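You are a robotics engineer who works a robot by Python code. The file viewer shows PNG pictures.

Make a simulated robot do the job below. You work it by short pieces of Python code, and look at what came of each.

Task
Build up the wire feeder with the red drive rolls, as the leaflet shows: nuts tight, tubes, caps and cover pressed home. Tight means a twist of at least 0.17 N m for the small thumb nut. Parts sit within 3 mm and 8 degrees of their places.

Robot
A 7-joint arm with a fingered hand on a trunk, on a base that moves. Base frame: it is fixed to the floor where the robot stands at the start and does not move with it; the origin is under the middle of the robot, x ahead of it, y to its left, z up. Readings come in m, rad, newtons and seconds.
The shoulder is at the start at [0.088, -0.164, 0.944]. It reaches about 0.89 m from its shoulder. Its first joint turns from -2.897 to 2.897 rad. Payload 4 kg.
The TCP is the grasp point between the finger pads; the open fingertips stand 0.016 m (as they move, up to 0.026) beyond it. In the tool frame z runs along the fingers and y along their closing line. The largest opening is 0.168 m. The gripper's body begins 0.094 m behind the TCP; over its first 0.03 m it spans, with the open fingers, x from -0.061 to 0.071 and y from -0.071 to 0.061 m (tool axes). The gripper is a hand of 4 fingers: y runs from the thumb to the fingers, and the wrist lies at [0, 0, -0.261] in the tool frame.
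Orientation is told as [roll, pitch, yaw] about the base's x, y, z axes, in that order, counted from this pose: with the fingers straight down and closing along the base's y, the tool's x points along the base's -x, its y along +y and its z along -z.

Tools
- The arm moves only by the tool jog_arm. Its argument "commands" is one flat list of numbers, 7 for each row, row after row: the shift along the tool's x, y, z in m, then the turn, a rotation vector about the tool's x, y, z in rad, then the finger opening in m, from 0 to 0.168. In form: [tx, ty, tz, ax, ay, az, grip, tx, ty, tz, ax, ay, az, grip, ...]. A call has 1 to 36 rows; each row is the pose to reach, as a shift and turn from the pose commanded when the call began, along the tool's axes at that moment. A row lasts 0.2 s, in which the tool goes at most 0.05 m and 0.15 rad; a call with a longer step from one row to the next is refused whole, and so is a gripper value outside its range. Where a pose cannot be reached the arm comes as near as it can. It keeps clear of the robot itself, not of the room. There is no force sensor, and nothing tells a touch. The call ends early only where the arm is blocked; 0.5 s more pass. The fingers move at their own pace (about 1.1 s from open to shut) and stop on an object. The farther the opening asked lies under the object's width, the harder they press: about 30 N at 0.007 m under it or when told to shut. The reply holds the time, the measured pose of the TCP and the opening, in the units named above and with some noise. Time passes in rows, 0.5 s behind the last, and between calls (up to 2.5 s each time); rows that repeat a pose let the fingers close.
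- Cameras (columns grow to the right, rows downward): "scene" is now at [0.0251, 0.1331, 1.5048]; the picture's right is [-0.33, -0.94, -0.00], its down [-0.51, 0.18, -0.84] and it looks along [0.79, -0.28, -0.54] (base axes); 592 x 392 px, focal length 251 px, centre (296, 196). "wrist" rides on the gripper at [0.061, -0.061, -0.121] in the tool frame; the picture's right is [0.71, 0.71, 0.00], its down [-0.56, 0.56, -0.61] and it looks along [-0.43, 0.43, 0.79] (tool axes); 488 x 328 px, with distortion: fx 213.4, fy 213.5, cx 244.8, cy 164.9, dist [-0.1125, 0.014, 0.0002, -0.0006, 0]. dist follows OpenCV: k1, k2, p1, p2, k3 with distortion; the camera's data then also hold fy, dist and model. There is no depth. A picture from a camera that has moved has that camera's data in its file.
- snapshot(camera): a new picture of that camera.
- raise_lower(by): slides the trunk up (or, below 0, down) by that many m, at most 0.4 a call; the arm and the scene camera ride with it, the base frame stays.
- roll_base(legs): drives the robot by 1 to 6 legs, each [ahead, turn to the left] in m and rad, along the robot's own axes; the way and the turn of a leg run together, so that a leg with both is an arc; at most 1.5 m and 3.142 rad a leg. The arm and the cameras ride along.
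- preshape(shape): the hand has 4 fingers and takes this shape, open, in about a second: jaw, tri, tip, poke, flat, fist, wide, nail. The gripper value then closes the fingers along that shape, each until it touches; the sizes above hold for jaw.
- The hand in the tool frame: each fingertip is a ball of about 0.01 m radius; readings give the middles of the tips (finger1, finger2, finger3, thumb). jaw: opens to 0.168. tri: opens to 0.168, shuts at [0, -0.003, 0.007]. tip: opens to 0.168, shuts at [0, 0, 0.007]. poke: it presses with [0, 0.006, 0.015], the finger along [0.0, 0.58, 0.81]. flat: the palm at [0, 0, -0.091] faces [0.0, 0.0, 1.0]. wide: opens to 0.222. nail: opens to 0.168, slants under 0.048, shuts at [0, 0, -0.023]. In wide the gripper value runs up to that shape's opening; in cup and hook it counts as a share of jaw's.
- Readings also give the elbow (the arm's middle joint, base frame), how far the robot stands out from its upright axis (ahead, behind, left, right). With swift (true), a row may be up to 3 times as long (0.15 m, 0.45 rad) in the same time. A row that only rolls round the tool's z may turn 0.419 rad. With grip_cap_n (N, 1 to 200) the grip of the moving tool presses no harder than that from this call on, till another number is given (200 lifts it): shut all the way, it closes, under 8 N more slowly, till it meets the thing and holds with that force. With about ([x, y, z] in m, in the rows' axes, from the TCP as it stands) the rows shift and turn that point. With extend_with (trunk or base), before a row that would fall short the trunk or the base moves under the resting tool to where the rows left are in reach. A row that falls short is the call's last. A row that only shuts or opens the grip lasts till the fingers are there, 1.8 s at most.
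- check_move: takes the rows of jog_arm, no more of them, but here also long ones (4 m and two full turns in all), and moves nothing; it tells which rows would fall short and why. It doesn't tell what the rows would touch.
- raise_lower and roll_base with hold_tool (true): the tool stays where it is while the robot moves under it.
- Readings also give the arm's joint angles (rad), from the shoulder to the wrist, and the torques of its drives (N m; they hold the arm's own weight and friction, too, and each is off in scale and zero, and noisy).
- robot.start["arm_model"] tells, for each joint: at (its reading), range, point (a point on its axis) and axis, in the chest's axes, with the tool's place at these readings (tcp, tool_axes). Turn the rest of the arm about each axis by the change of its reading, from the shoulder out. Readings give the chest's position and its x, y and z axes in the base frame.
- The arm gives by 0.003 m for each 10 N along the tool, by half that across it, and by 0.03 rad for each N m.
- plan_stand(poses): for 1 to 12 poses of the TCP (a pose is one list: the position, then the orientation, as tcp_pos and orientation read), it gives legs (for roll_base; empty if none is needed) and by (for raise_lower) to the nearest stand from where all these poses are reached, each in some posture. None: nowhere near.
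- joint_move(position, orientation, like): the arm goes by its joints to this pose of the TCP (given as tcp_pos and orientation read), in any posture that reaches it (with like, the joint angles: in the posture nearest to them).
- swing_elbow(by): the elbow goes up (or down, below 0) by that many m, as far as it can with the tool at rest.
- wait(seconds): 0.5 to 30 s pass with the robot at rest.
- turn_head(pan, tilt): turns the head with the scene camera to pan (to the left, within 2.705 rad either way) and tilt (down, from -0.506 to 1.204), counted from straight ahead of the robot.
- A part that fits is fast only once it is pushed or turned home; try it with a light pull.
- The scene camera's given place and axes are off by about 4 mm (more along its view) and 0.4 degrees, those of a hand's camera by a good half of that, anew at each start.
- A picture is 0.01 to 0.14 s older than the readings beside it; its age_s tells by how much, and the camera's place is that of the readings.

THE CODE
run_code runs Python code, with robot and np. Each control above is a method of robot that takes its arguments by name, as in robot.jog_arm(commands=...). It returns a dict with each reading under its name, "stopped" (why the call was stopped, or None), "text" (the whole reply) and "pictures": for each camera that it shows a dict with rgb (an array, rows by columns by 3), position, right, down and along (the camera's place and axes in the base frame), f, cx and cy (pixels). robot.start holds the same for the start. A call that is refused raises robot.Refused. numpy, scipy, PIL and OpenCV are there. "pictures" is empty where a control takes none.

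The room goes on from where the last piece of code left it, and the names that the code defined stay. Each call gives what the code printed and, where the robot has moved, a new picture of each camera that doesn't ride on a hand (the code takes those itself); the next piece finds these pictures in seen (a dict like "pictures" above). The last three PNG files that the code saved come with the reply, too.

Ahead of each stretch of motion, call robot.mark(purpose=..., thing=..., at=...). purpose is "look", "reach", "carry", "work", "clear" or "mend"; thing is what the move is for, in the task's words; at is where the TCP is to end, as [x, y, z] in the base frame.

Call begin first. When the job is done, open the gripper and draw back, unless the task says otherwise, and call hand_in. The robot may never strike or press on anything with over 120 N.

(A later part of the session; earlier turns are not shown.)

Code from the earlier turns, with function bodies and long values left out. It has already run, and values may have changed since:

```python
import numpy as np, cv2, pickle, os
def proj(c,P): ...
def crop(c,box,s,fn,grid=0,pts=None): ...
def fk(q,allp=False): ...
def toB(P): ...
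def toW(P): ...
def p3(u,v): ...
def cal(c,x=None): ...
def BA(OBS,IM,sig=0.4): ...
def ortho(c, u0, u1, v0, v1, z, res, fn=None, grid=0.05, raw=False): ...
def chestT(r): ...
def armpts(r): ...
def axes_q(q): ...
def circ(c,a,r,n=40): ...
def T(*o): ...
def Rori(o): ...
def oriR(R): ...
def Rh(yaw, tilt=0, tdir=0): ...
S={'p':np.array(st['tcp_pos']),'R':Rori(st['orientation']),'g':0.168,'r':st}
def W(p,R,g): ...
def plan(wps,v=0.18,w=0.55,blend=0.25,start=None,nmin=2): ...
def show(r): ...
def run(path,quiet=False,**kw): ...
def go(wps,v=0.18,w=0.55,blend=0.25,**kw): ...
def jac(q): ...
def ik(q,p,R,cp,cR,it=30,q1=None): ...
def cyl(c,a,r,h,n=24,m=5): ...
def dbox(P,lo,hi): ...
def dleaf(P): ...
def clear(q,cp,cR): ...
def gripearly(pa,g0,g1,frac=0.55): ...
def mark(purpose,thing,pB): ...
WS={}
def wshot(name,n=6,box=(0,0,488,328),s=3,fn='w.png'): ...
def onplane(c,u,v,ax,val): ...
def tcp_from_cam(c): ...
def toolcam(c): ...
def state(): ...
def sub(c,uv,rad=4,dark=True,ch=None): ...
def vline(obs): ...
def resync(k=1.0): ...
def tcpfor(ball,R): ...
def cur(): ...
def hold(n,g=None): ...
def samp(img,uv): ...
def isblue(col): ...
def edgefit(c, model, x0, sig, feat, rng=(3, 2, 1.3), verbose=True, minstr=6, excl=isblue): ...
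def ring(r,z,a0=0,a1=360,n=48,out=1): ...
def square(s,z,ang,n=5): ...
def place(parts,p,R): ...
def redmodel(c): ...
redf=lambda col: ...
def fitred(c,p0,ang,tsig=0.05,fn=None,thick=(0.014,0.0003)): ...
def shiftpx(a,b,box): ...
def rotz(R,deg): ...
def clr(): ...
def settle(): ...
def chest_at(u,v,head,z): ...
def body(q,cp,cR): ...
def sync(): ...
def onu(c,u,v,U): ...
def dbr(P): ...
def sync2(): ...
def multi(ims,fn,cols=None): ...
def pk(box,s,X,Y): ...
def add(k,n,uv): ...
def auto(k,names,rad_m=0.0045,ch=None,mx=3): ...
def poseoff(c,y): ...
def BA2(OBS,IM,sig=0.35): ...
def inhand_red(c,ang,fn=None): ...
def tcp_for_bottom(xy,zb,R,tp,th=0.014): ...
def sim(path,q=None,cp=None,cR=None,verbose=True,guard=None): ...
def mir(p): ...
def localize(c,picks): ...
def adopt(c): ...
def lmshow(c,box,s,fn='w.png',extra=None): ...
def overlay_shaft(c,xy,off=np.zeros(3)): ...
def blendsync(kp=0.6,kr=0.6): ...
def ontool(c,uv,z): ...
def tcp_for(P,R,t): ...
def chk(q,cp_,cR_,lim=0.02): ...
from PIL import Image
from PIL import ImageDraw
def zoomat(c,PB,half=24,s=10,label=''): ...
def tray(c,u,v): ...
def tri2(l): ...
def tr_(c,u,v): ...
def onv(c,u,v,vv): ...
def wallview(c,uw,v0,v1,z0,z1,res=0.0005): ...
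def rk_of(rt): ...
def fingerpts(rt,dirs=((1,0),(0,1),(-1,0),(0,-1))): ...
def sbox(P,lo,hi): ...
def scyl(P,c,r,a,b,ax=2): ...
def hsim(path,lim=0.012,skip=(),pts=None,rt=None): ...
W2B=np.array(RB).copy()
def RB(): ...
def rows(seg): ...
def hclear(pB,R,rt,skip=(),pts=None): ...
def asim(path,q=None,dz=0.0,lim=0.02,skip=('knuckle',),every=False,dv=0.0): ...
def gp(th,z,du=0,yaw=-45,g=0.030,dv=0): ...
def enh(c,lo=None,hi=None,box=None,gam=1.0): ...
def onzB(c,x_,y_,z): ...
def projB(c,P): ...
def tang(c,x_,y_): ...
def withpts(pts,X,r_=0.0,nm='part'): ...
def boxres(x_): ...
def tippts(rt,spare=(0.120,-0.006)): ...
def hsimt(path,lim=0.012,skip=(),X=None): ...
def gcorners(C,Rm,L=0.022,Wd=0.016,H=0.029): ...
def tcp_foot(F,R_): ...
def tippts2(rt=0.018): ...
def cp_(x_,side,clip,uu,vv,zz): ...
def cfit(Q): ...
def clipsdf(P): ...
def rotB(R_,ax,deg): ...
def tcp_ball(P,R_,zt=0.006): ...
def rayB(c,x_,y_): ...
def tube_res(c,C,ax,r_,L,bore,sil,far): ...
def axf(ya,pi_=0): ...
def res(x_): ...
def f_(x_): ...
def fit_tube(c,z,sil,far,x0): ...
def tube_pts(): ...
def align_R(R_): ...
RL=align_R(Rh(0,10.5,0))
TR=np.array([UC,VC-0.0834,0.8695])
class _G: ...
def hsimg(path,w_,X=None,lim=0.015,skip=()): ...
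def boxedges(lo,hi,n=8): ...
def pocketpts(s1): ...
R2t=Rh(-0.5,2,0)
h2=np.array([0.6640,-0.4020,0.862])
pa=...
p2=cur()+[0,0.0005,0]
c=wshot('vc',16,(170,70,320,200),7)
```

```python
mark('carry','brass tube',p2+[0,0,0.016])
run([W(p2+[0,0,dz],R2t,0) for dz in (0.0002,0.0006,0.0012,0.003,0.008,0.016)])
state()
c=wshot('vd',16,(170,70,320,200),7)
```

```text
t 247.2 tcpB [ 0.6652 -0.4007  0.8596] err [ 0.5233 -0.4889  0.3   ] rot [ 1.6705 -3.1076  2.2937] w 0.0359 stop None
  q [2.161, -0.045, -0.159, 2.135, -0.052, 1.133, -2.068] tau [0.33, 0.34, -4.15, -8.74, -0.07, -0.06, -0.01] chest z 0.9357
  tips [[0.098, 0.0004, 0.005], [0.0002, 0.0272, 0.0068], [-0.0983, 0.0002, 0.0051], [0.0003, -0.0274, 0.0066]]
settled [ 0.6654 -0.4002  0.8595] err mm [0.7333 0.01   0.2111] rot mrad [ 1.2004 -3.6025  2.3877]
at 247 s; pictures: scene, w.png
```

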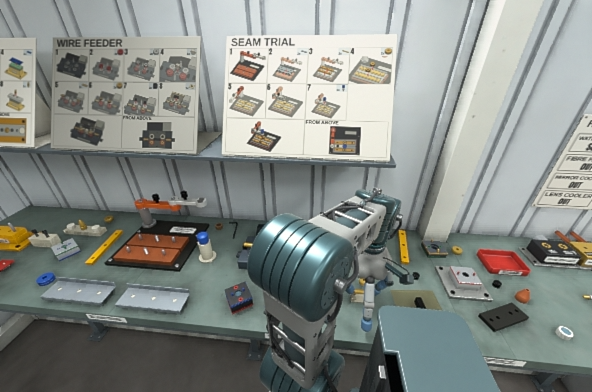

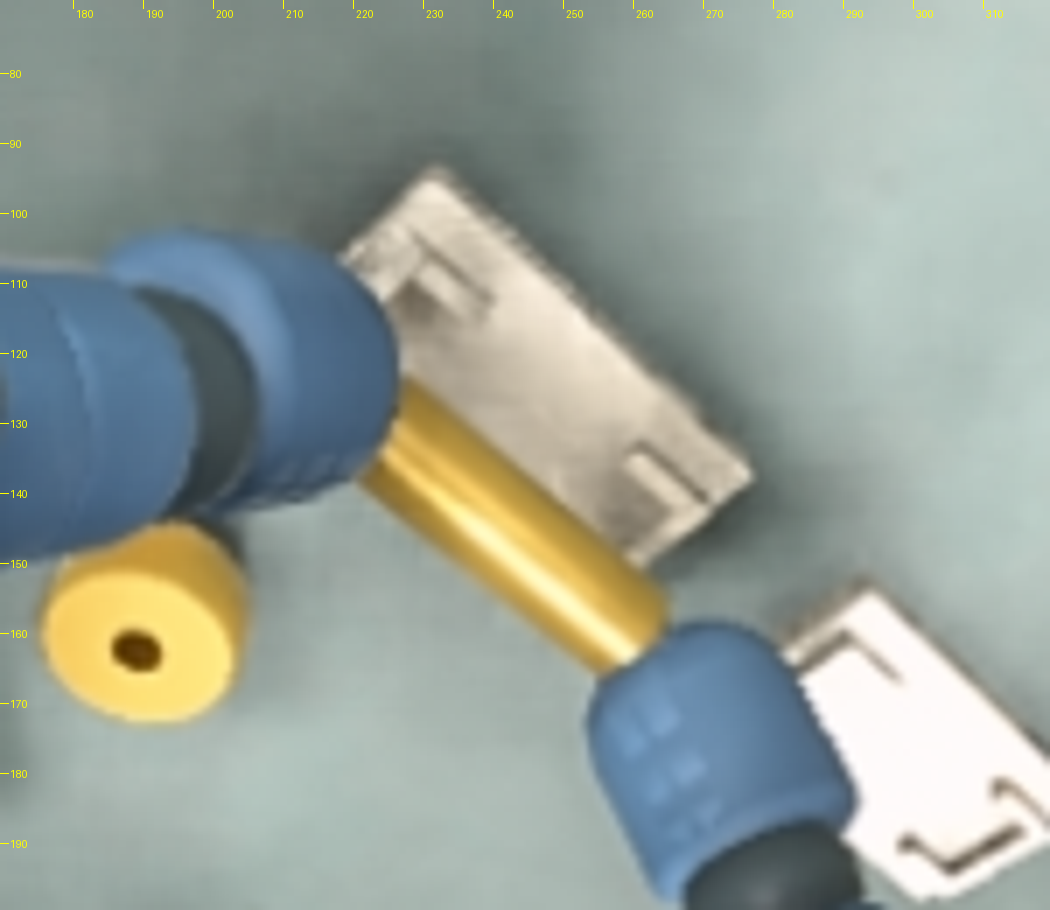

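```python
def orthoT(c,x0,x1,y0,y1,z,res,grid=0.005):
    # tool frame: picture right = +y , up = -x
    ct=cal(toolcam(c));xs=np.arange(x0,x1,res);ys=np.arange(y0,y1,res)
    X,Y=np.meshgrid(xs,ys,indexing='ij');P=np.stack([X.ravel(),Y.ravel(),np.full(X.size,z)],1)
    uv=proj(ct,P).astype(np.float32)
    im=Image.fromarray(cv2.remap(c['rgb'],uv[:,0].reshape(X.shape),uv[:,1].reshape(X.shape),cv2.INTER_CUBIC))
    d=ImageDraw.Draw(im,'RGBA')
    for x in np.arange(np.ceil(x0/grid)*grid,x1,grid): Yp=(x-x0)/res;d.line([0,Yp,im.width,Yp],fill=(255,0,255,70));d.text((2,Yp),'x%.0f'%(x*1000),fill=(255,0,255,255))
    for y in np.arange(np.ceil(y0/grid)*grid,y1,grid): Xp=(y-y0)/res;d.line([Xp,0,Xp,im.height],fill=(255,0,255,70));d.text((Xp+2,2),'y%.0f'%(y*1000),fill=(255,0,255,255))
    return im
multi([orthoT(WS[k],-0.014,0.014,-0.03,0.03,0.0128,0.00005) for k in('t1_hold','vd')],'a.png',cols=1)
```

```text
at 247 s; pictures: a.png
```

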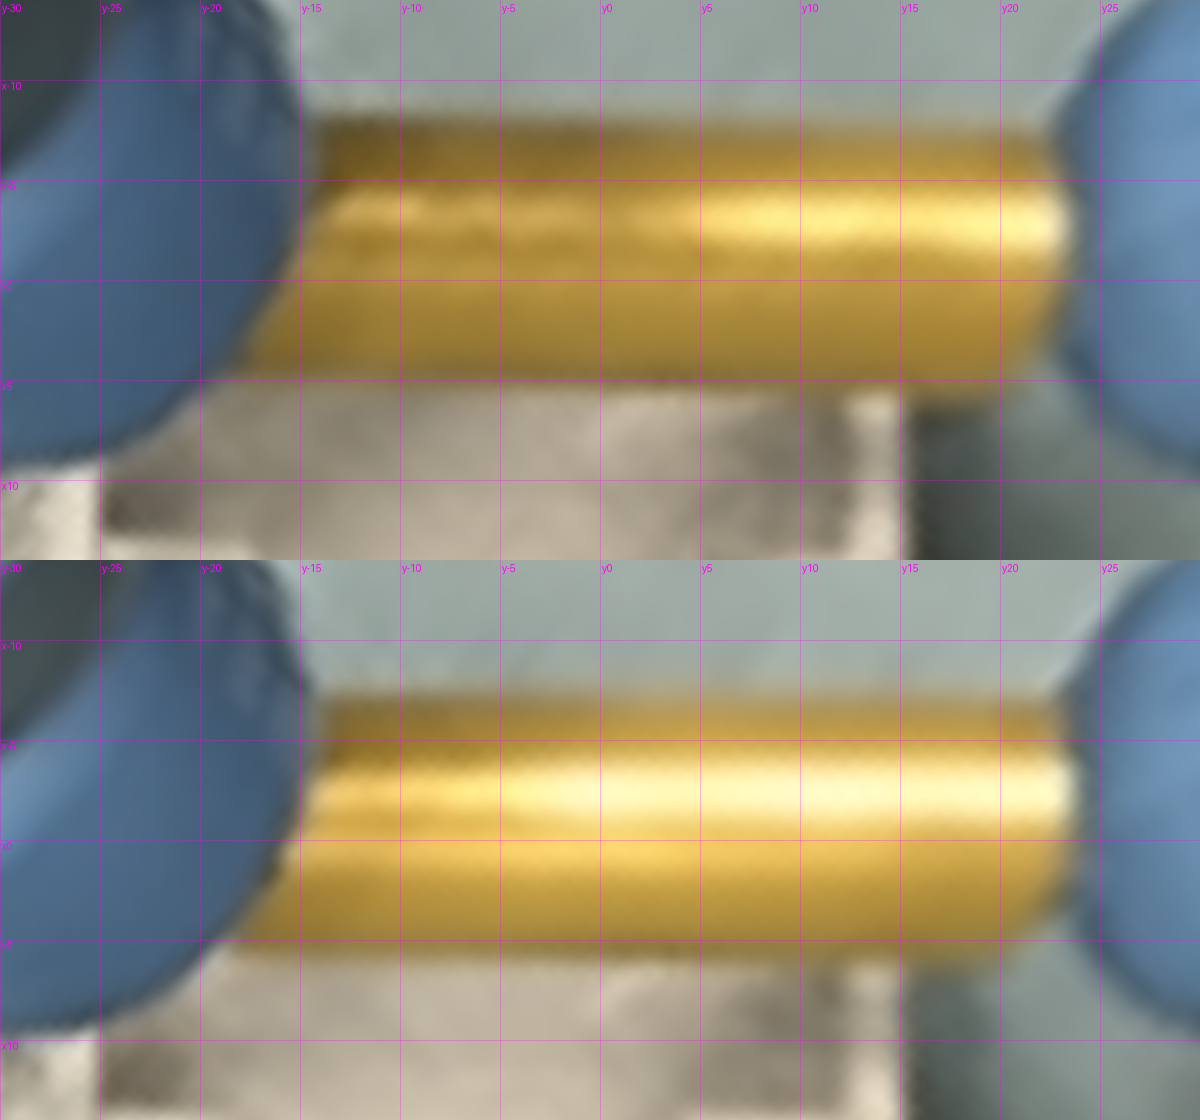

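```python
tb_t=np.array([-0.0006,0.0008,0.0128]);ax_t=np.array([0.009,1,0.]);ax_t/=np.linalg.norm(ax_t)
RR_=align_R(Rh(0,10.5,0))
phR=TR+np.array([0,0,0.0125])-(W2B@RR_)@tb_t
pa=plan([W((0.675,-0.385,0.905),R2t,0),W((0.77,-0.255,0.925),RR_,0),W(phR+[0,0,0.012],RR_,0),W(phR,RR_,0)],v=0.16,blend=0.22)
S['g']=0.039;hsimg(pa,0.039,tube_pts());S['g']=0
asim(pa);print(phR)
```

```text
{'rFR': (0.0031, 'f0d0.0', 10), 'rRR': (0.0041, 'f0d0.0', 10), 'clips': (0.0072, 'part', 10), 'tube2': (0.0036, 'part', 0), 'teal': (0.0146, 'spare', 0)}
n 11 q [ 1.78 -0.12 -0.1   1.97 -0.04  1.09 -1.62] e 0.0 {'shelf/j6': (0.0153, 10), 'leaf/j6': (0.0151, 10), 'shelf/neck': (0.0193, 8), 'leaf/neck': (0.0182, 8)}
[ 0.7864 -0.2306  0.8945]
at 247 s; pictures: none, as the robot has not moved
```

```python
mark('carry','brass tube',phR)
run(pa);state()
c=wshot('ve',16,fn=None)
p_,R_=tcp_from_cam(c)
tp_=p_+tube_pts()@R_.T
e=enh(c,0,140,gam=0.7)
im2=crop(e,(205,90,285,175),11,None,10,proj(cal(c),np.vstack([toW(pocketpts(-1)),tp_])))
im1=crop(e,(205,90,285,175),11,None,10)
multi([im1,im2],'a.png')
lmshow(c,(140,0,420,250),5,'b.png')
```

```text
t 249.8 tcpB [ 0.7861 -0.2323  0.895 ] err [-0.2649 -1.7035  0.525 ] rot [ 2.3288  3.227  -2.9259] w 0.0359 stop None
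  q [1.772, -0.096, -0.099, 1.967, -0.045, 1.093, -1.627] tau [0.2, 0.08, -4.93, -8.66, -0.08, -0.39, -0.04] chest z 0.9357
  tips [[0.098, 0.0004, 0.005], [0.0002, 0.0272, 0.0068], [-0.0983, 0.0002, 0.0051], [0.0003, -0.0274, 0.0066]]
settled [ 0.7852 -0.2322  0.8924] err mm [-1.1362 -1.6202 -2.0595] rot mrad [ 3.5588  1.8455 -2.9349]
at 250 s; pictures: scene, a.png, b.png
```

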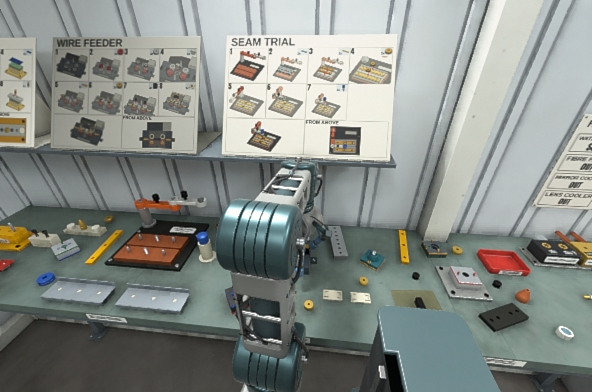

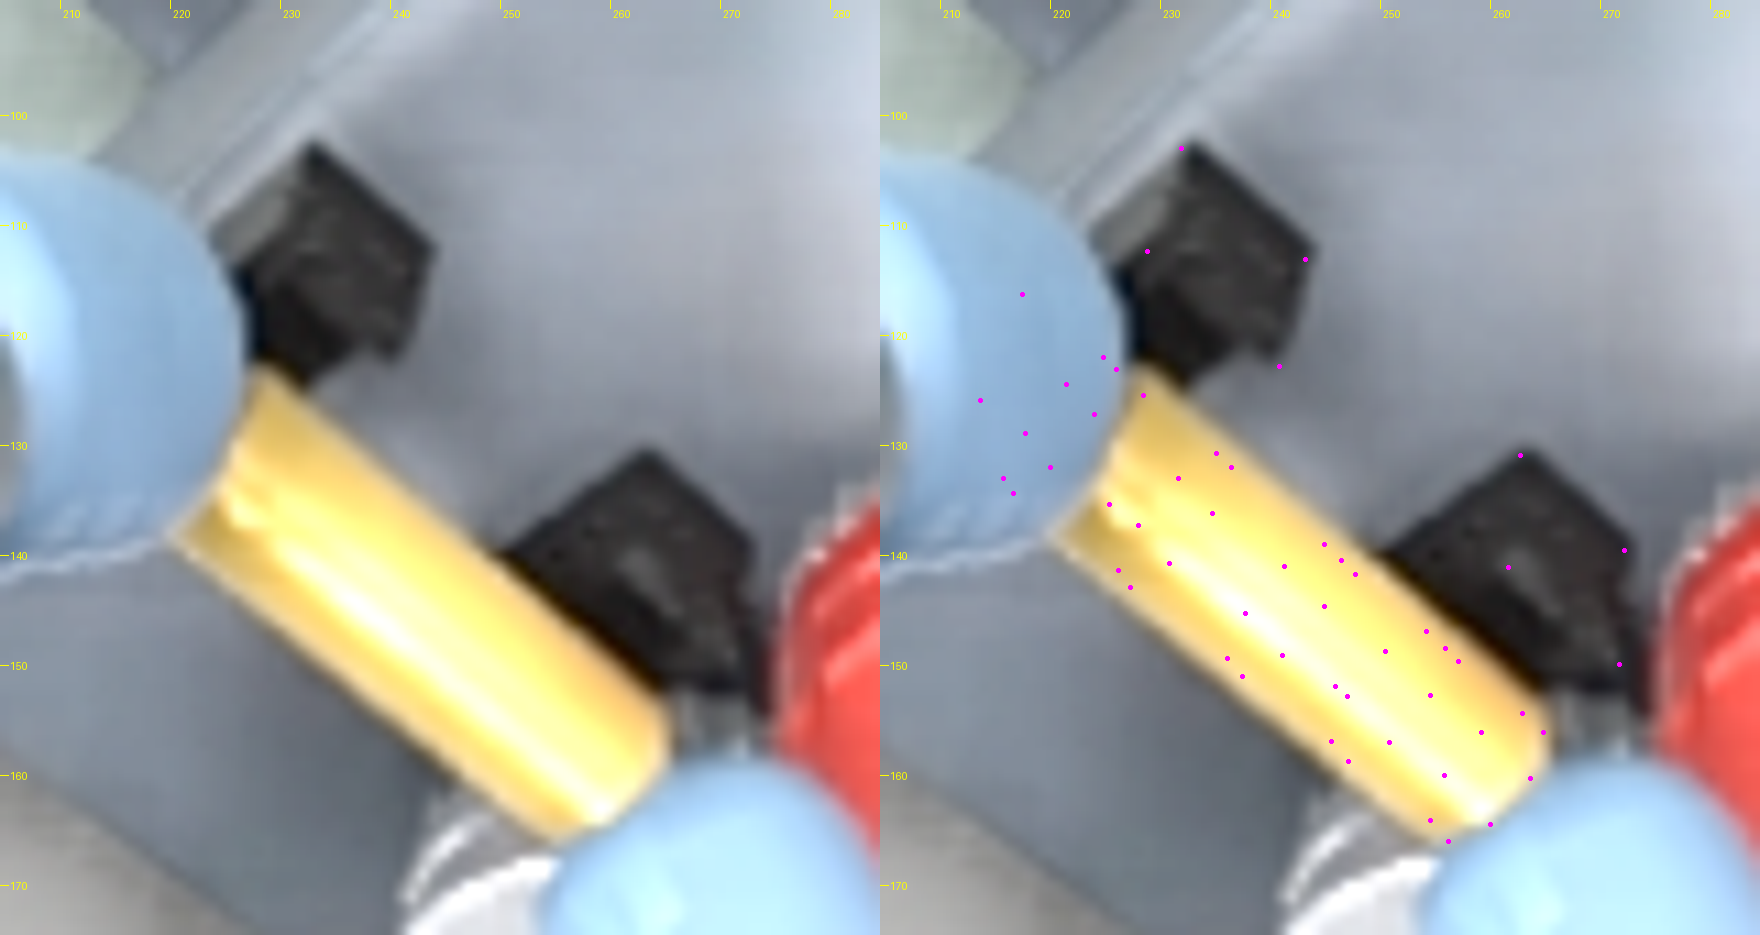

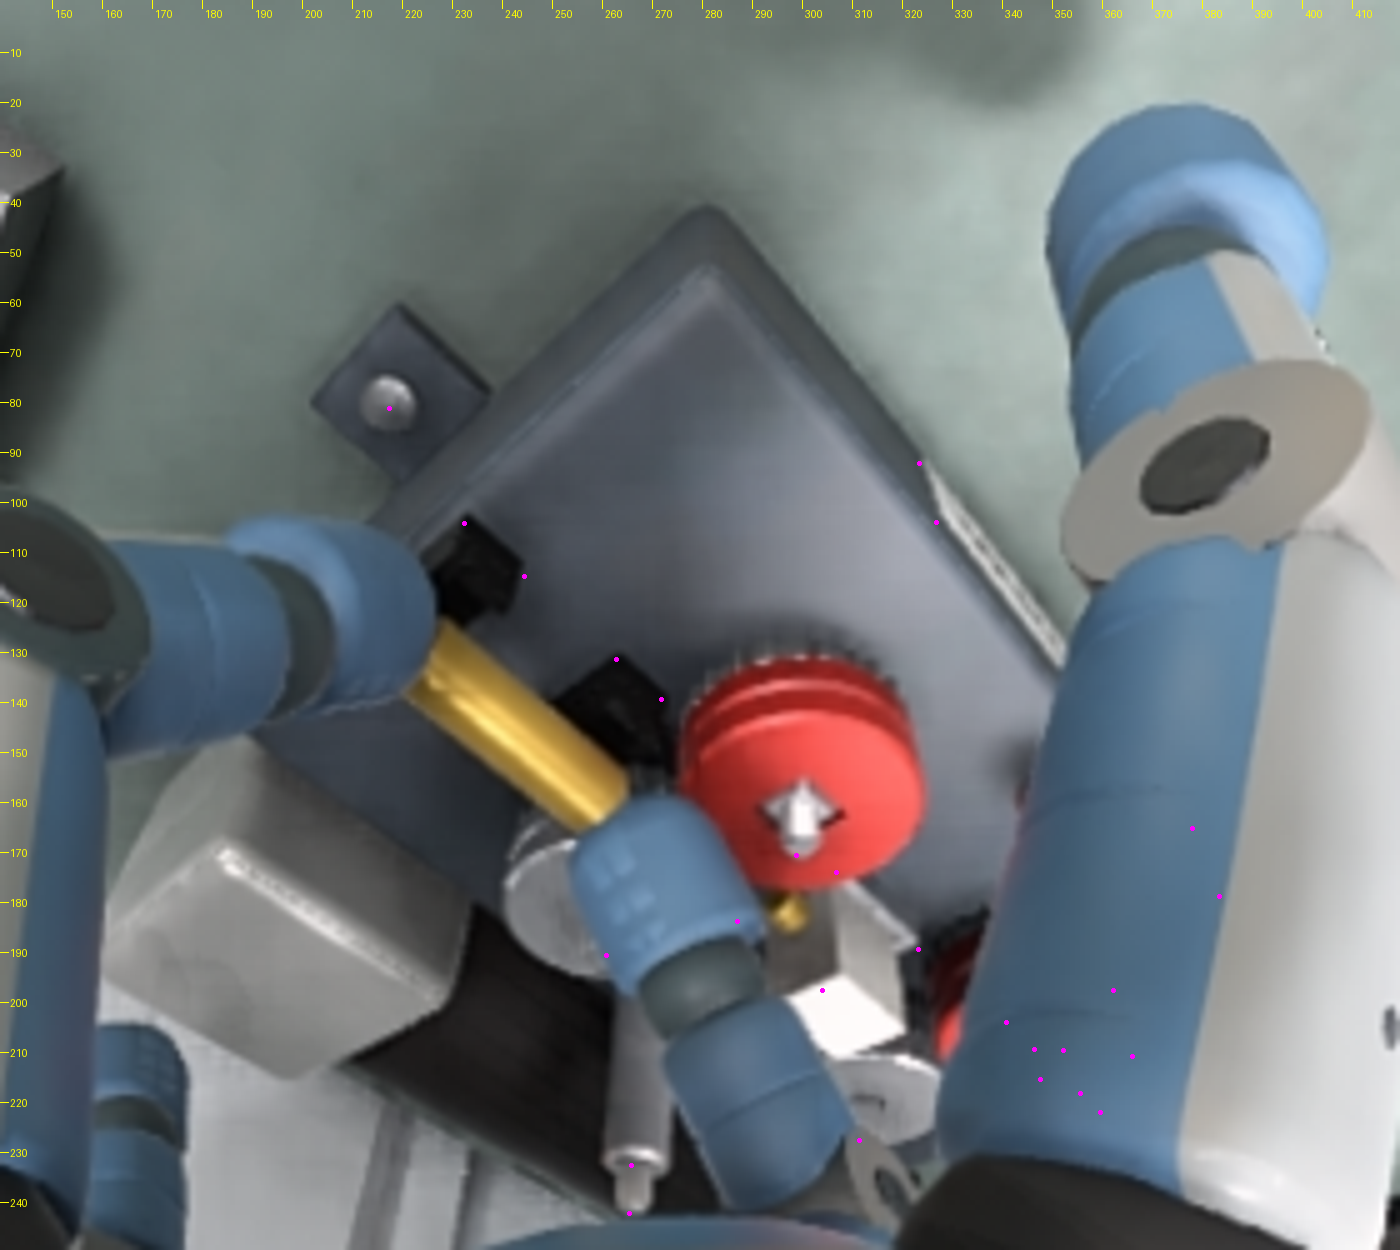

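```python
picks=dict(screwR=(217.1,80.1),labLoR=(324.1,90.9),labHiR=(327.3,102.9),studR=(299.7,169.1),skFL=(323.1,187.5),postR=(266.3,240.7),shR=(266.7,231.5),co2R=(233.0,102.3),co1R=(244.3,112.0),ci2R=(263.4,130.2),ci1R=(273.2,139.0))
cl_=localize(c,picks)
p_,R_=tcp_from_cam(cl_)
print('tcp',toB(p_),'cmd',cur(),'tube',toB(p_+R_@tb_t),'ax',toB(R_@ax_t),'target',TR)
for k in ('co2R','co1R','ci2R','ci1R'):
    print(k,onzB(cl_,*picks[k],0.856))
```

```text
offset [ 1.6153 -0.1235 -0.7754  0.7614  0.0744  0.8152] res px [ 0.9 -0.2 -0.2 -0.1  0.1 -0.4 -0.3 -0.   0.7  0.6 -0.1  0.2 -0.3 -0.1  0.   0.5  0.8  1.4 -0.1 -0.1 -0.9 -0.9]
tcp [ 0.7861 -0.232   0.8933] cmd [ 0.7864 -0.2306  0.8945] tube [ 0.789  -0.2312  0.8809] ax [0.0037 1.     0.0052] target [ 0.7893 -0.2298  0.8695]
co2R [ 0.7806 -0.2524  0.856 ]
co1R [ 0.7803 -0.2406  0.856 ]
ci2R [ 0.7809 -0.2179  0.856 ]
ci1R [ 0.7807 -0.2057  0.856 ]
at 250 s; pictures: none, as the robot has not moved
```

```python
p1=cur()+np.array([0.0002,0.0016,-0.0045])
mark('carry','brass tube',p1)
run([W(cur()+np.array([0.0001,0.0012,-0.0025]),RR_,0),W(p1,RR_,0)]);state()
c=wshot('vf',16,fn=None)
e=enh(c,0,140,gam=0.7)
im1=crop(e,(205,90,285,175),11,None,10)
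im2=crop(enh(WS['uf'],0,120,gam=0.6),(205,90,285,175),11,None,10)
multi([im1,im2],'a.png')
lmshow(c,(140,0,420,250),5,'b.png')
```

```text
t 250.5 tcpB [ 0.7866 -0.2293  0.8911] err [ 0.0009 -0.3382  1.125 ] rot [ 2.3288  3.227  -2.9259] w 0.0359 stop None
  q [1.766, -0.096, -0.096, 1.976, -0.044, 1.08, -1.625] tau [-0.74, -0.21, -5.09, -8.35, 0.02, -0.19, -0.01] chest z 0.9357
  tips [[0.098, 0.0004, 0.005], [0.0002, 0.0272, 0.0068], [-0.0983, 0.0002, 0.0051], [0.0003, -0.0274, 0.0066]]
settled [ 0.7881 -0.2301  0.8889] err mm [ 1.5562 -1.1415 -1.0618] rot mrad [ 0.9739  1.199  -3.1342]
at 250 s; pictures: scene, a.png, b.png
```

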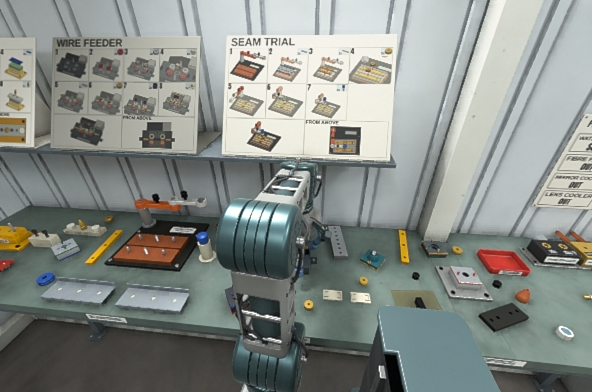

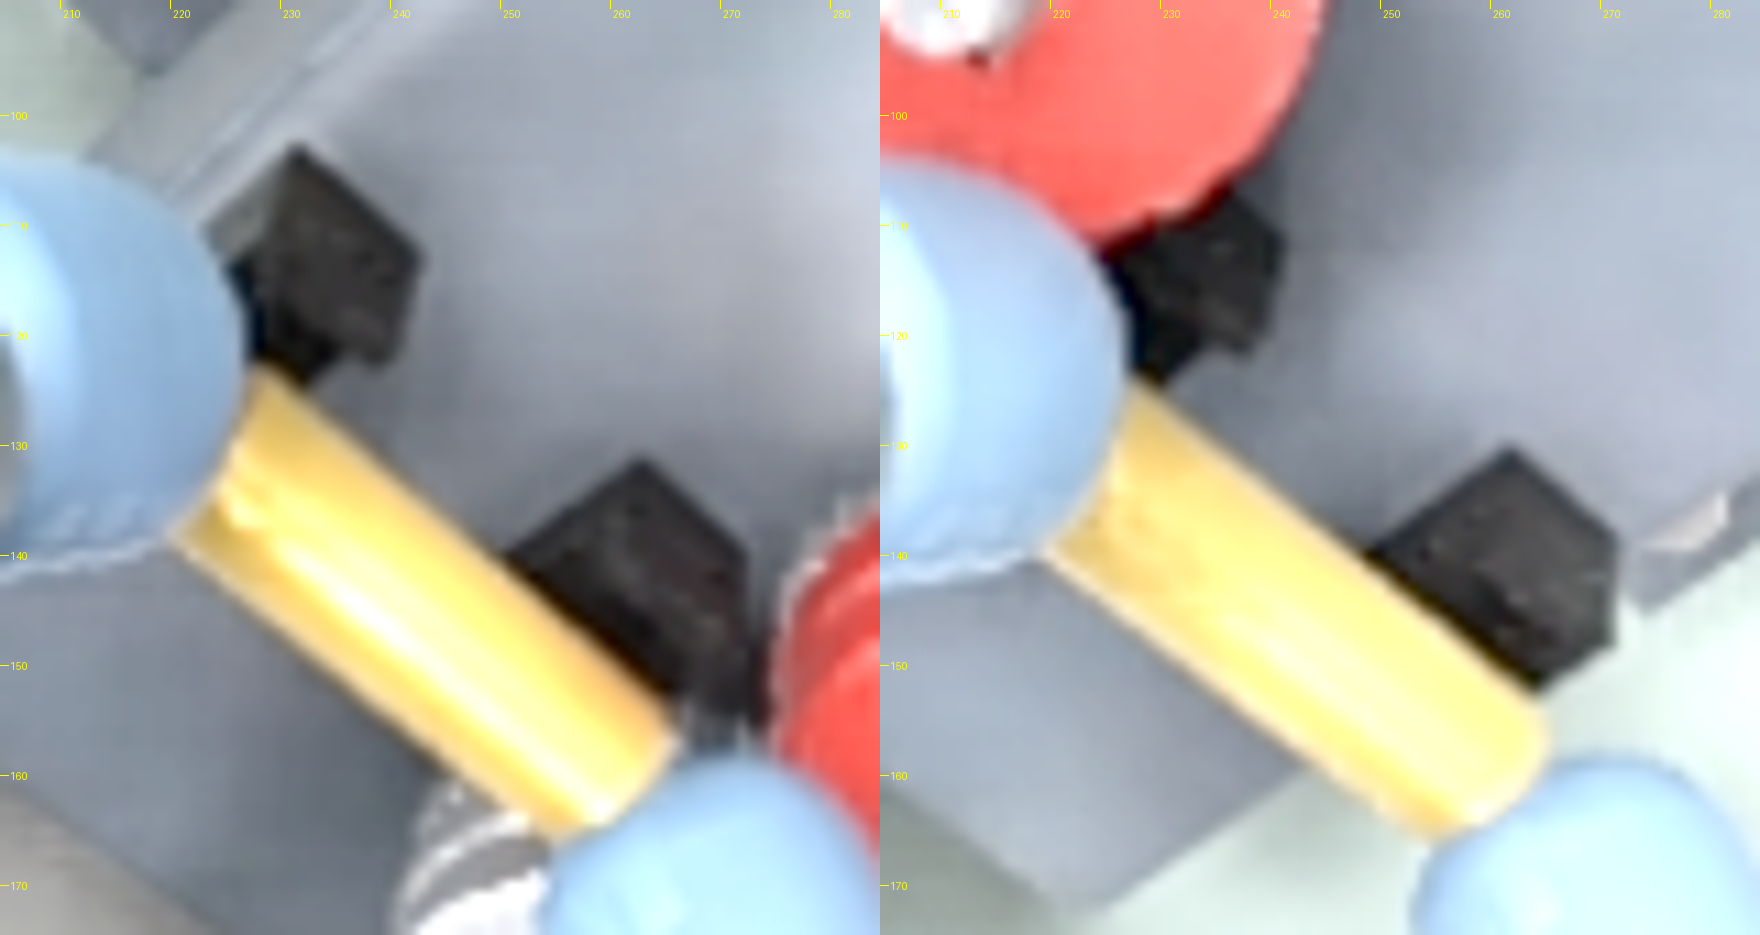

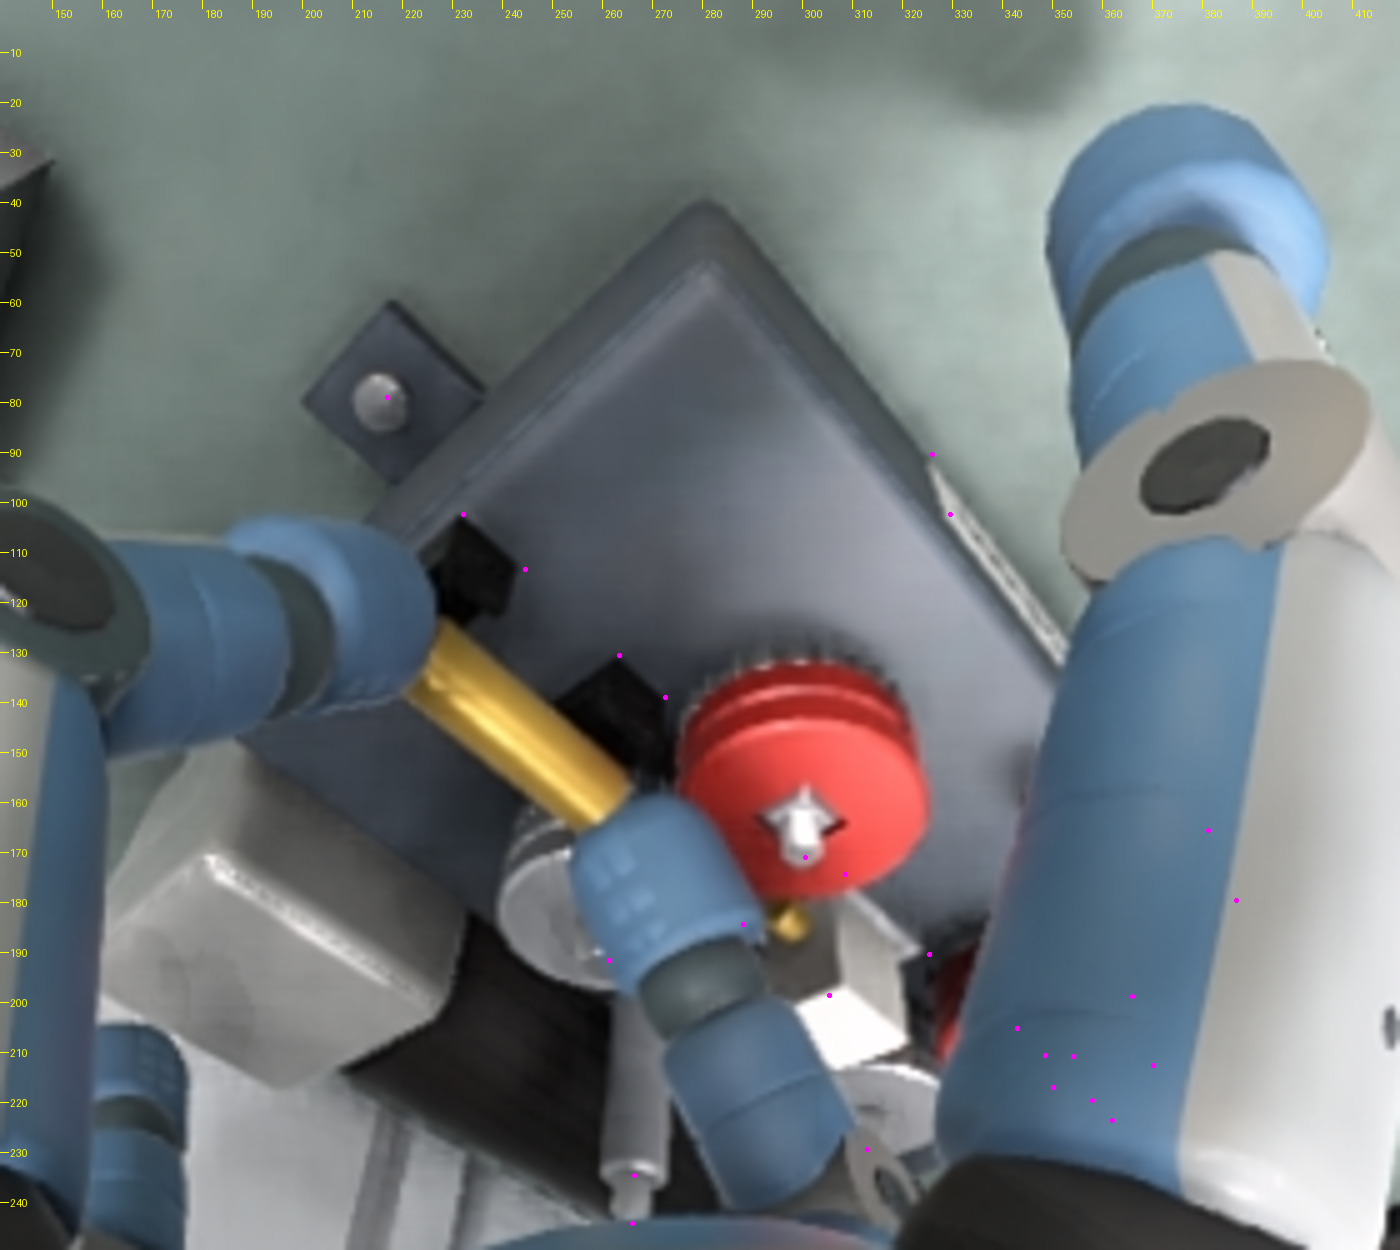

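```python
picks=dict(screwR=(215.5,80.0),labLoR=(325.1,91.3),labHiR=(328.5,103.5),studR=(299.9,170.5),skFL=(323.7,189.3),postR=(265.7,243.0),shR=(266.1,233.7),co2R=(231.5,102.5),co1R=(243.0,112.6),ci2R=(262.7,131.0),ci1R=(272.5,140.0))
cl_=localize(c,picks)
p_,R_=tcp_from_cam(cl_)
print('tcp',toB(p_),'cmd',cur(),'tube',toB(p_+R_@tb_t),'ax',toB(R_@ax_t),'target',TR)
for k in ('co2R','co1R','ci2R','ci1R'):
    print(k,onzB(cl_,*picks[k],0.856))
```

```text
offset [ 1.5213  0.0612 -0.2388 -1.0657 -0.4898  1.0044] res px [ 1.2 -0.4 -0.4 -0.5 -0.2 -0.8 -0.3  0.3  0.7  0.6 -0.1  0.5 -0.3  0.1  0.3  0.3  1.1  1.1  0.1 -0.2 -0.5 -1. ]
tcp [ 0.7871 -0.2305  0.89  ] cmd [ 0.7866 -0.229   0.89  ] tube [ 0.79   -0.2297  0.8775] ax [0.0034 1.     0.0025] target [ 0.7893 -0.2298  0.8695]
co2R [ 0.7809 -0.2524  0.856 ]
co1R [ 0.7807 -0.2406  0.856 ]
ci2R [ 0.781 -0.218  0.856]
ci1R [ 0.7811 -0.2058  0.856 ]
at 250 s; pictures: none, as the robot has not moved
```

```python
p1=cur()+np.array([0.0,0.0008,0.0])
run([W(p1,RR_,0)]);state()
c=wshot('vg',16,fn=None)
e=enh(c,0,140,gam=0.7)
im1=crop(e,(205,90,285,175),11,None,10)
im2=crop(enh(WS['vf'],0,140,gam=0.7),(205,90,285,175),11,None,10)
multi([im1,im2],'a.png')
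```

```text
t 250.7 tcpB [ 0.7866 -0.2292  0.8911] err [ 0.0132 -1.0389  1.125 ] rot [ 2.3288  3.227  -2.9259] w 0.0359 stop None
  q [1.766, -0.096, -0.096, 1.976, -0.044, 1.08, -1.625] tau [-0.42, -0.1, -5.05, -8.65, -0.21, -0.07, -0.05] chest z 0.9357
  tips [[0.098, 0.0004, 0.005], [0.0002, 0.0272, 0.0068], [-0.0983, 0.0002, 0.0051], [0.0003, -0.0274, 0.0066]]
settled [ 0.7881 -0.23    0.8889] err mm [ 1.4808 -1.8283 -1.052 ] rot mrad [ 1.0994  1.1717 -3.2774]
at 251 s; pictures: scene, a.png
```

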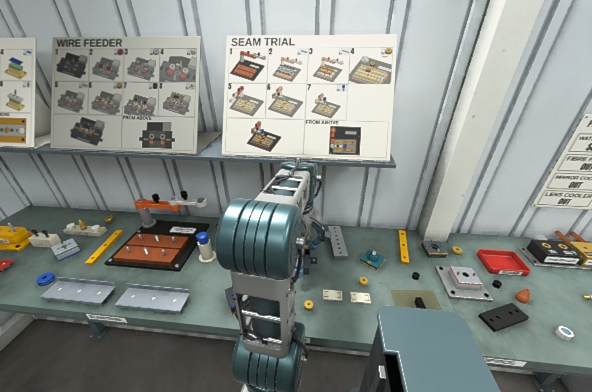

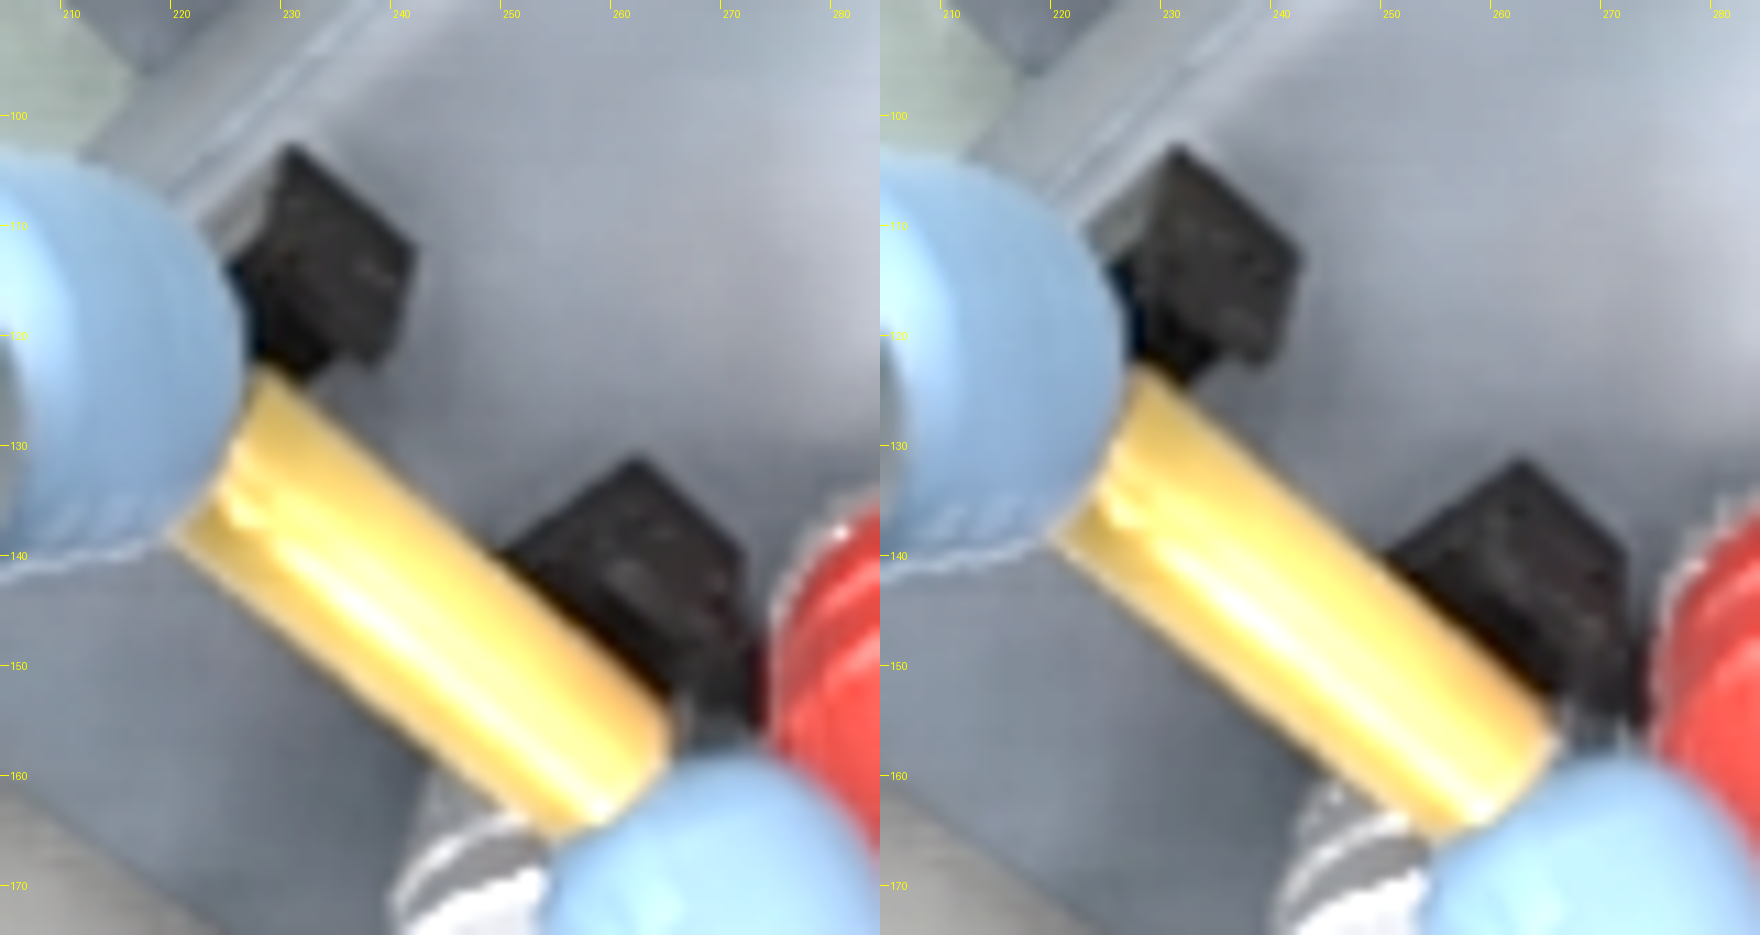

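```python
p1=cur()+np.array([0.0,0.0003,0.0])
run([W(p1,RR_,0)],quiet=True)
mark('clear','brass tube',cur())
run([W(cur(),RR_,0.044)])
c=wshot('vh',12,(170,70,320,200),9)
```

```text
t 252.4 tcpB [ 0.7877 -0.2296  0.8912] err [ 1.0805 -1.6718  1.225 ] rot [ 2.3304  3.2259 -3.9259] w 0.0428 stop None
  q [1.766, -0.096, -0.096, 1.976, -0.042, 1.08, -1.623] tau [-1.01, -0.54, -4.67, -7.93, -0.47, 0.28, -0.05] chest z 0.9357
  tips [[0.098, 0.0004, 0.005], [-0.0001, 0.0293, 0.0059], [-0.0983, 0.0002, 0.0051], [0.0003, -0.0312, 0.0076]]
at 252 s; pictures: scene, w.png
```

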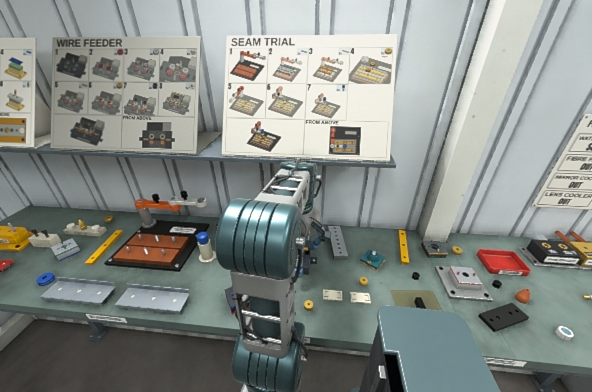

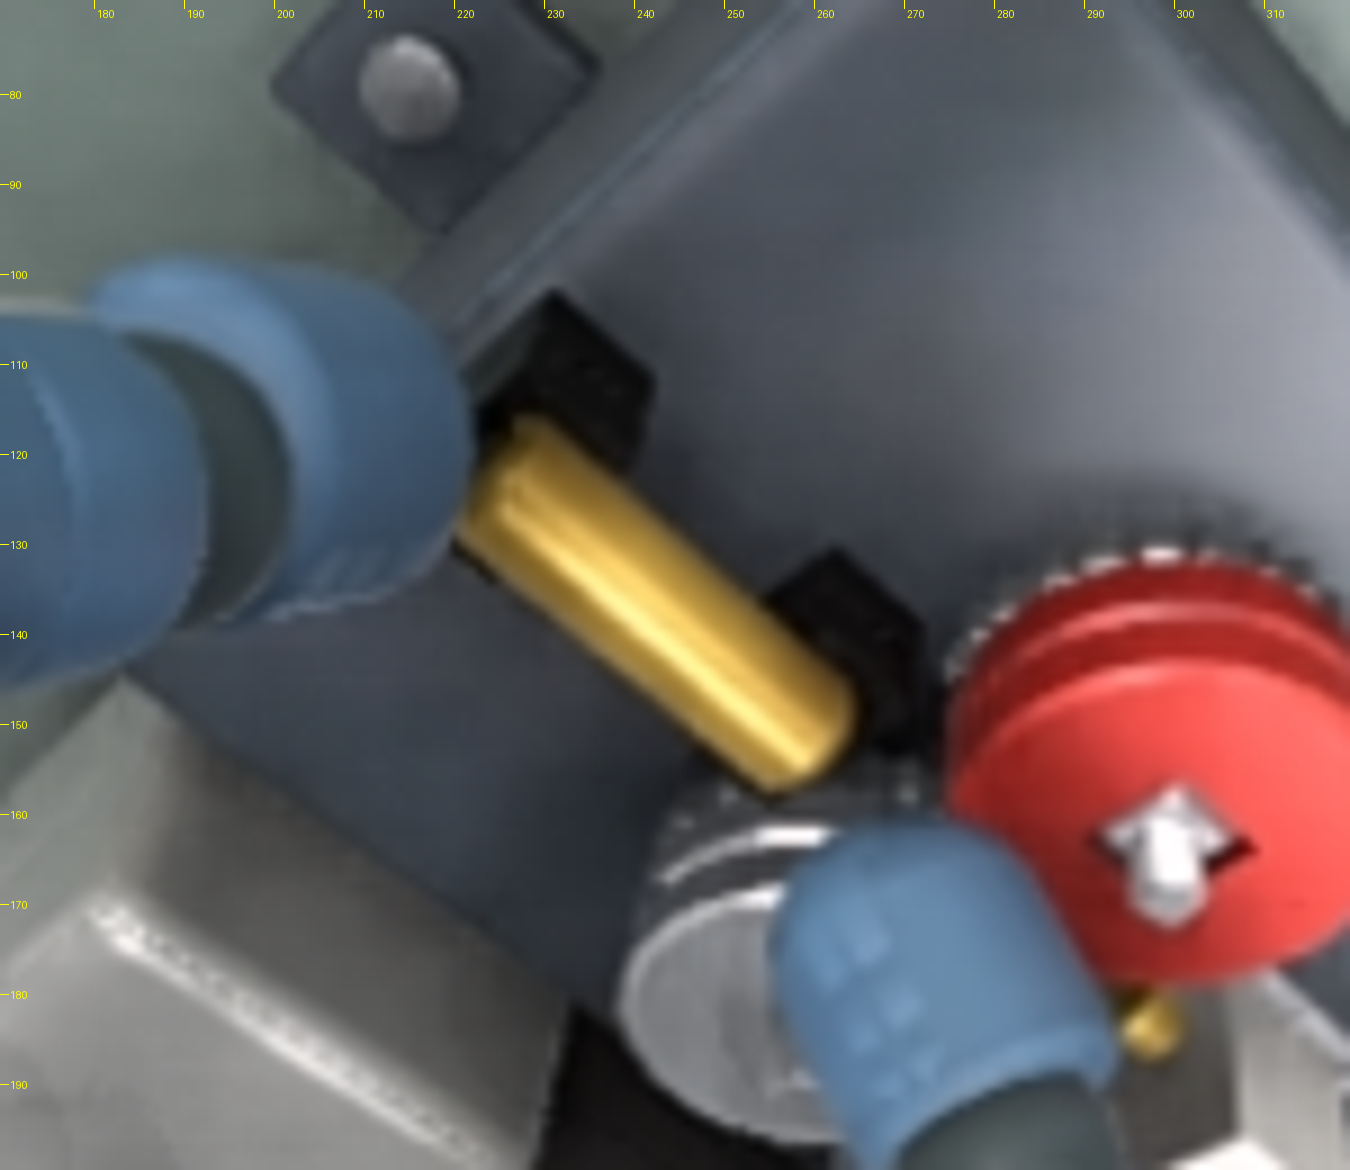

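```python
vv=-0.2288
pp=np.array([0.7868,vv,0.899])
mark('reach','brass tube',pp)
run([W(cur()+[0.0002,-0.0004,0.006],RR_,0.044),W(pp,RR_,0.044),W(pp,RR_,0.0)],quiet=True)
pq=np.array([0.7884,vv,0.8765])
mark('work','brass tube',pq)
run([W((0.7871,vv,0.894),RR_,0),W((0.7873,vv,0.889),RR_,0),W((0.7877,vv,0.884),RR_,0),W((0.7881,vv,0.8795),RR_,0),W(pq,RR_,0)])
c=wshot('vi',16,(170,70,320,200),7);state()
```

```text
t 256.3 tcpB [ 0.7867 -0.2298  0.8905] err [-1.6791 -0.9542 14.    ] rot [  2.1713 -12.7687   0.0925] w 0.0003 stop None
  q [1.765, -0.093, -0.096, 1.986, -0.049, 1.059, -1.623] tau [-0.19, 0.23, 2.31, 3.57, 0.42, -0.04, -0.07] chest z 0.9362
  tips [[0.0994, 0.0002, 0.0048], [-0.0005, 0.0087, 0.0058], [-0.0997, 0.0001, 0.0034], [0.0001, -0.0056, 0.0055]]
settled [ 0.7881 -0.2299  0.8896] err mm [-0.3369 -1.0688 13.0587] rot mrad [  2.7545 -11.3487  -4.3963]
at 256 s; pictures: scene, w.png
```

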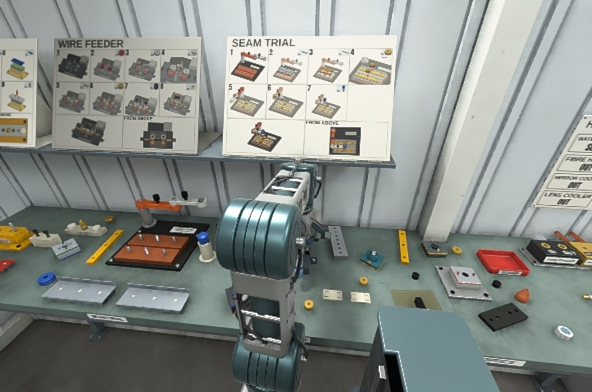

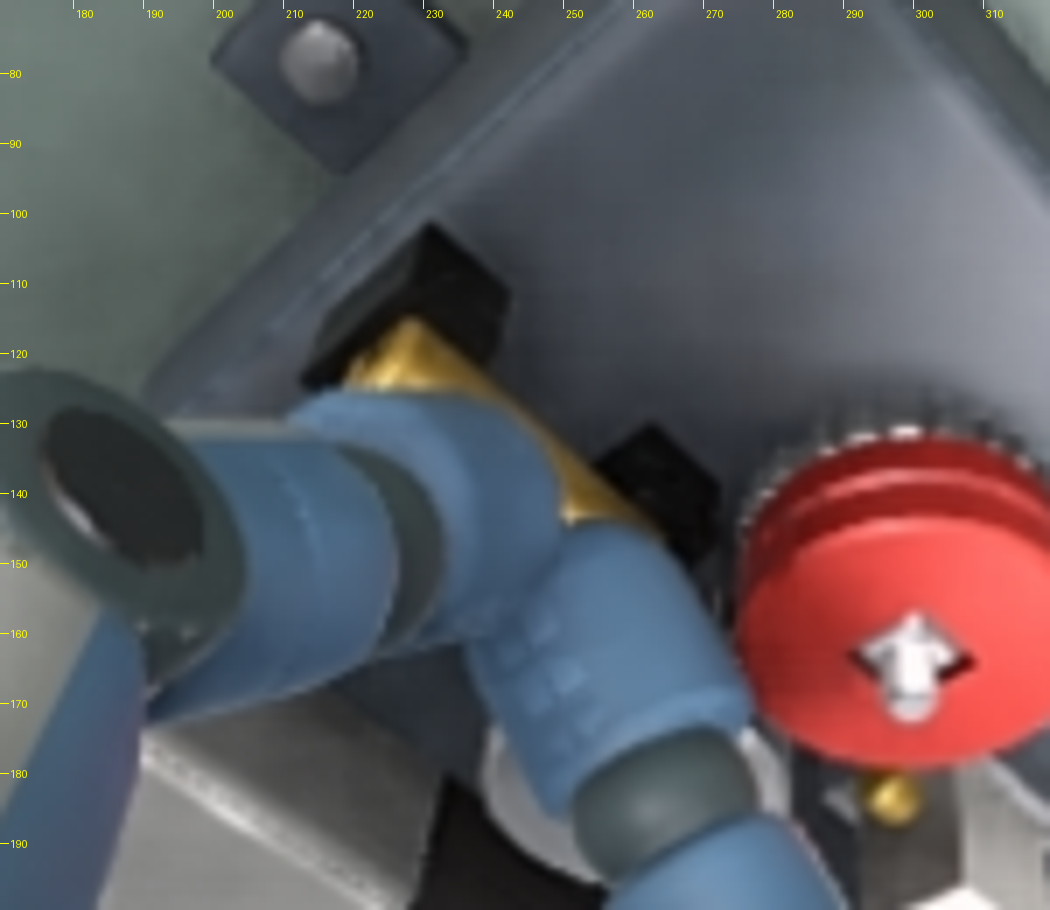

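```python
ims=[]
for k in ('t1_hold','va','vb','vd'):
    ims.append(zoomat(WS[k],(0.7154,-0.4151,0.83),26,9,k))
for k in ('t1_hold','ua','ub','tq'):
    ims.append(zoomat(WS[k],(0.6208,-0.2632,0.83),26,9,k))
multi(ims,'a.png',cols=4)
import itertools
for k,c in WS.items():
    try:
        uv=np.ravel(projB(c,(0.6208,-0.2632,0.83)));o=toB(np.array(c['position']))
        d=np.array([0.6208,-0.2632,0.83])-o
        if 15<uv[0]<473 and 15<uv[1]<240 and d@toB(np.array(c['along']))>0.05 and np.linalg.norm(d)<0.3: print(k,uv.round(),np.linalg.norm(d).round(3),np.degrees(np.arctan2(np.hypot(*d[:2]),-d[2])).round(),end=' | ')
    except Exception as e: pass
```

```text
fc [54. 17.] 0.282 37.0 | ta [256.  19.] 0.145 8.0 | tb [255.  28.] 0.124 9.0 | tc [255.  28.] 0.124 9.0 | td [254.  24.] 0.126 9.0 | te [252.  25.] 0.136 8.0 | tf [252.  24.] 0.135 8.0 | tg [252.  24.] 0.135 8.0 | th [251.  25.] 0.124 9.0 | ti [250.  25.] 0.142 8.0 | tj [250.  25.] 0.142 8.0 | tk [247.  28.] 0.126 9.0 | tl [248.  28.] 0.126 9.0 | tm [248.  24.] 0.146 8.0 | tn [249.  29.] 0.126 9.0 | to [249.  29.] 0.126 9.0 | tp [249.  29.] 0.126 9.0 | tq [249.  29.] 0.127 9.0 | ua [333. 148.] 0.193 39.0 | ub [338. 157.] 0.181 43.0 | uc [332. 145.] 0.192 40.0 | t1_hold [332. 145.] 0.192 40.0 | va [365. 190.] 0.252 53.0 | vb [375. 204.] 0.239 57.0 | vc [374. 203.] 0.239 56.0 | vd [369. 190.] 0.248 53.0 |
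at 256 s; pictures: a.png
```

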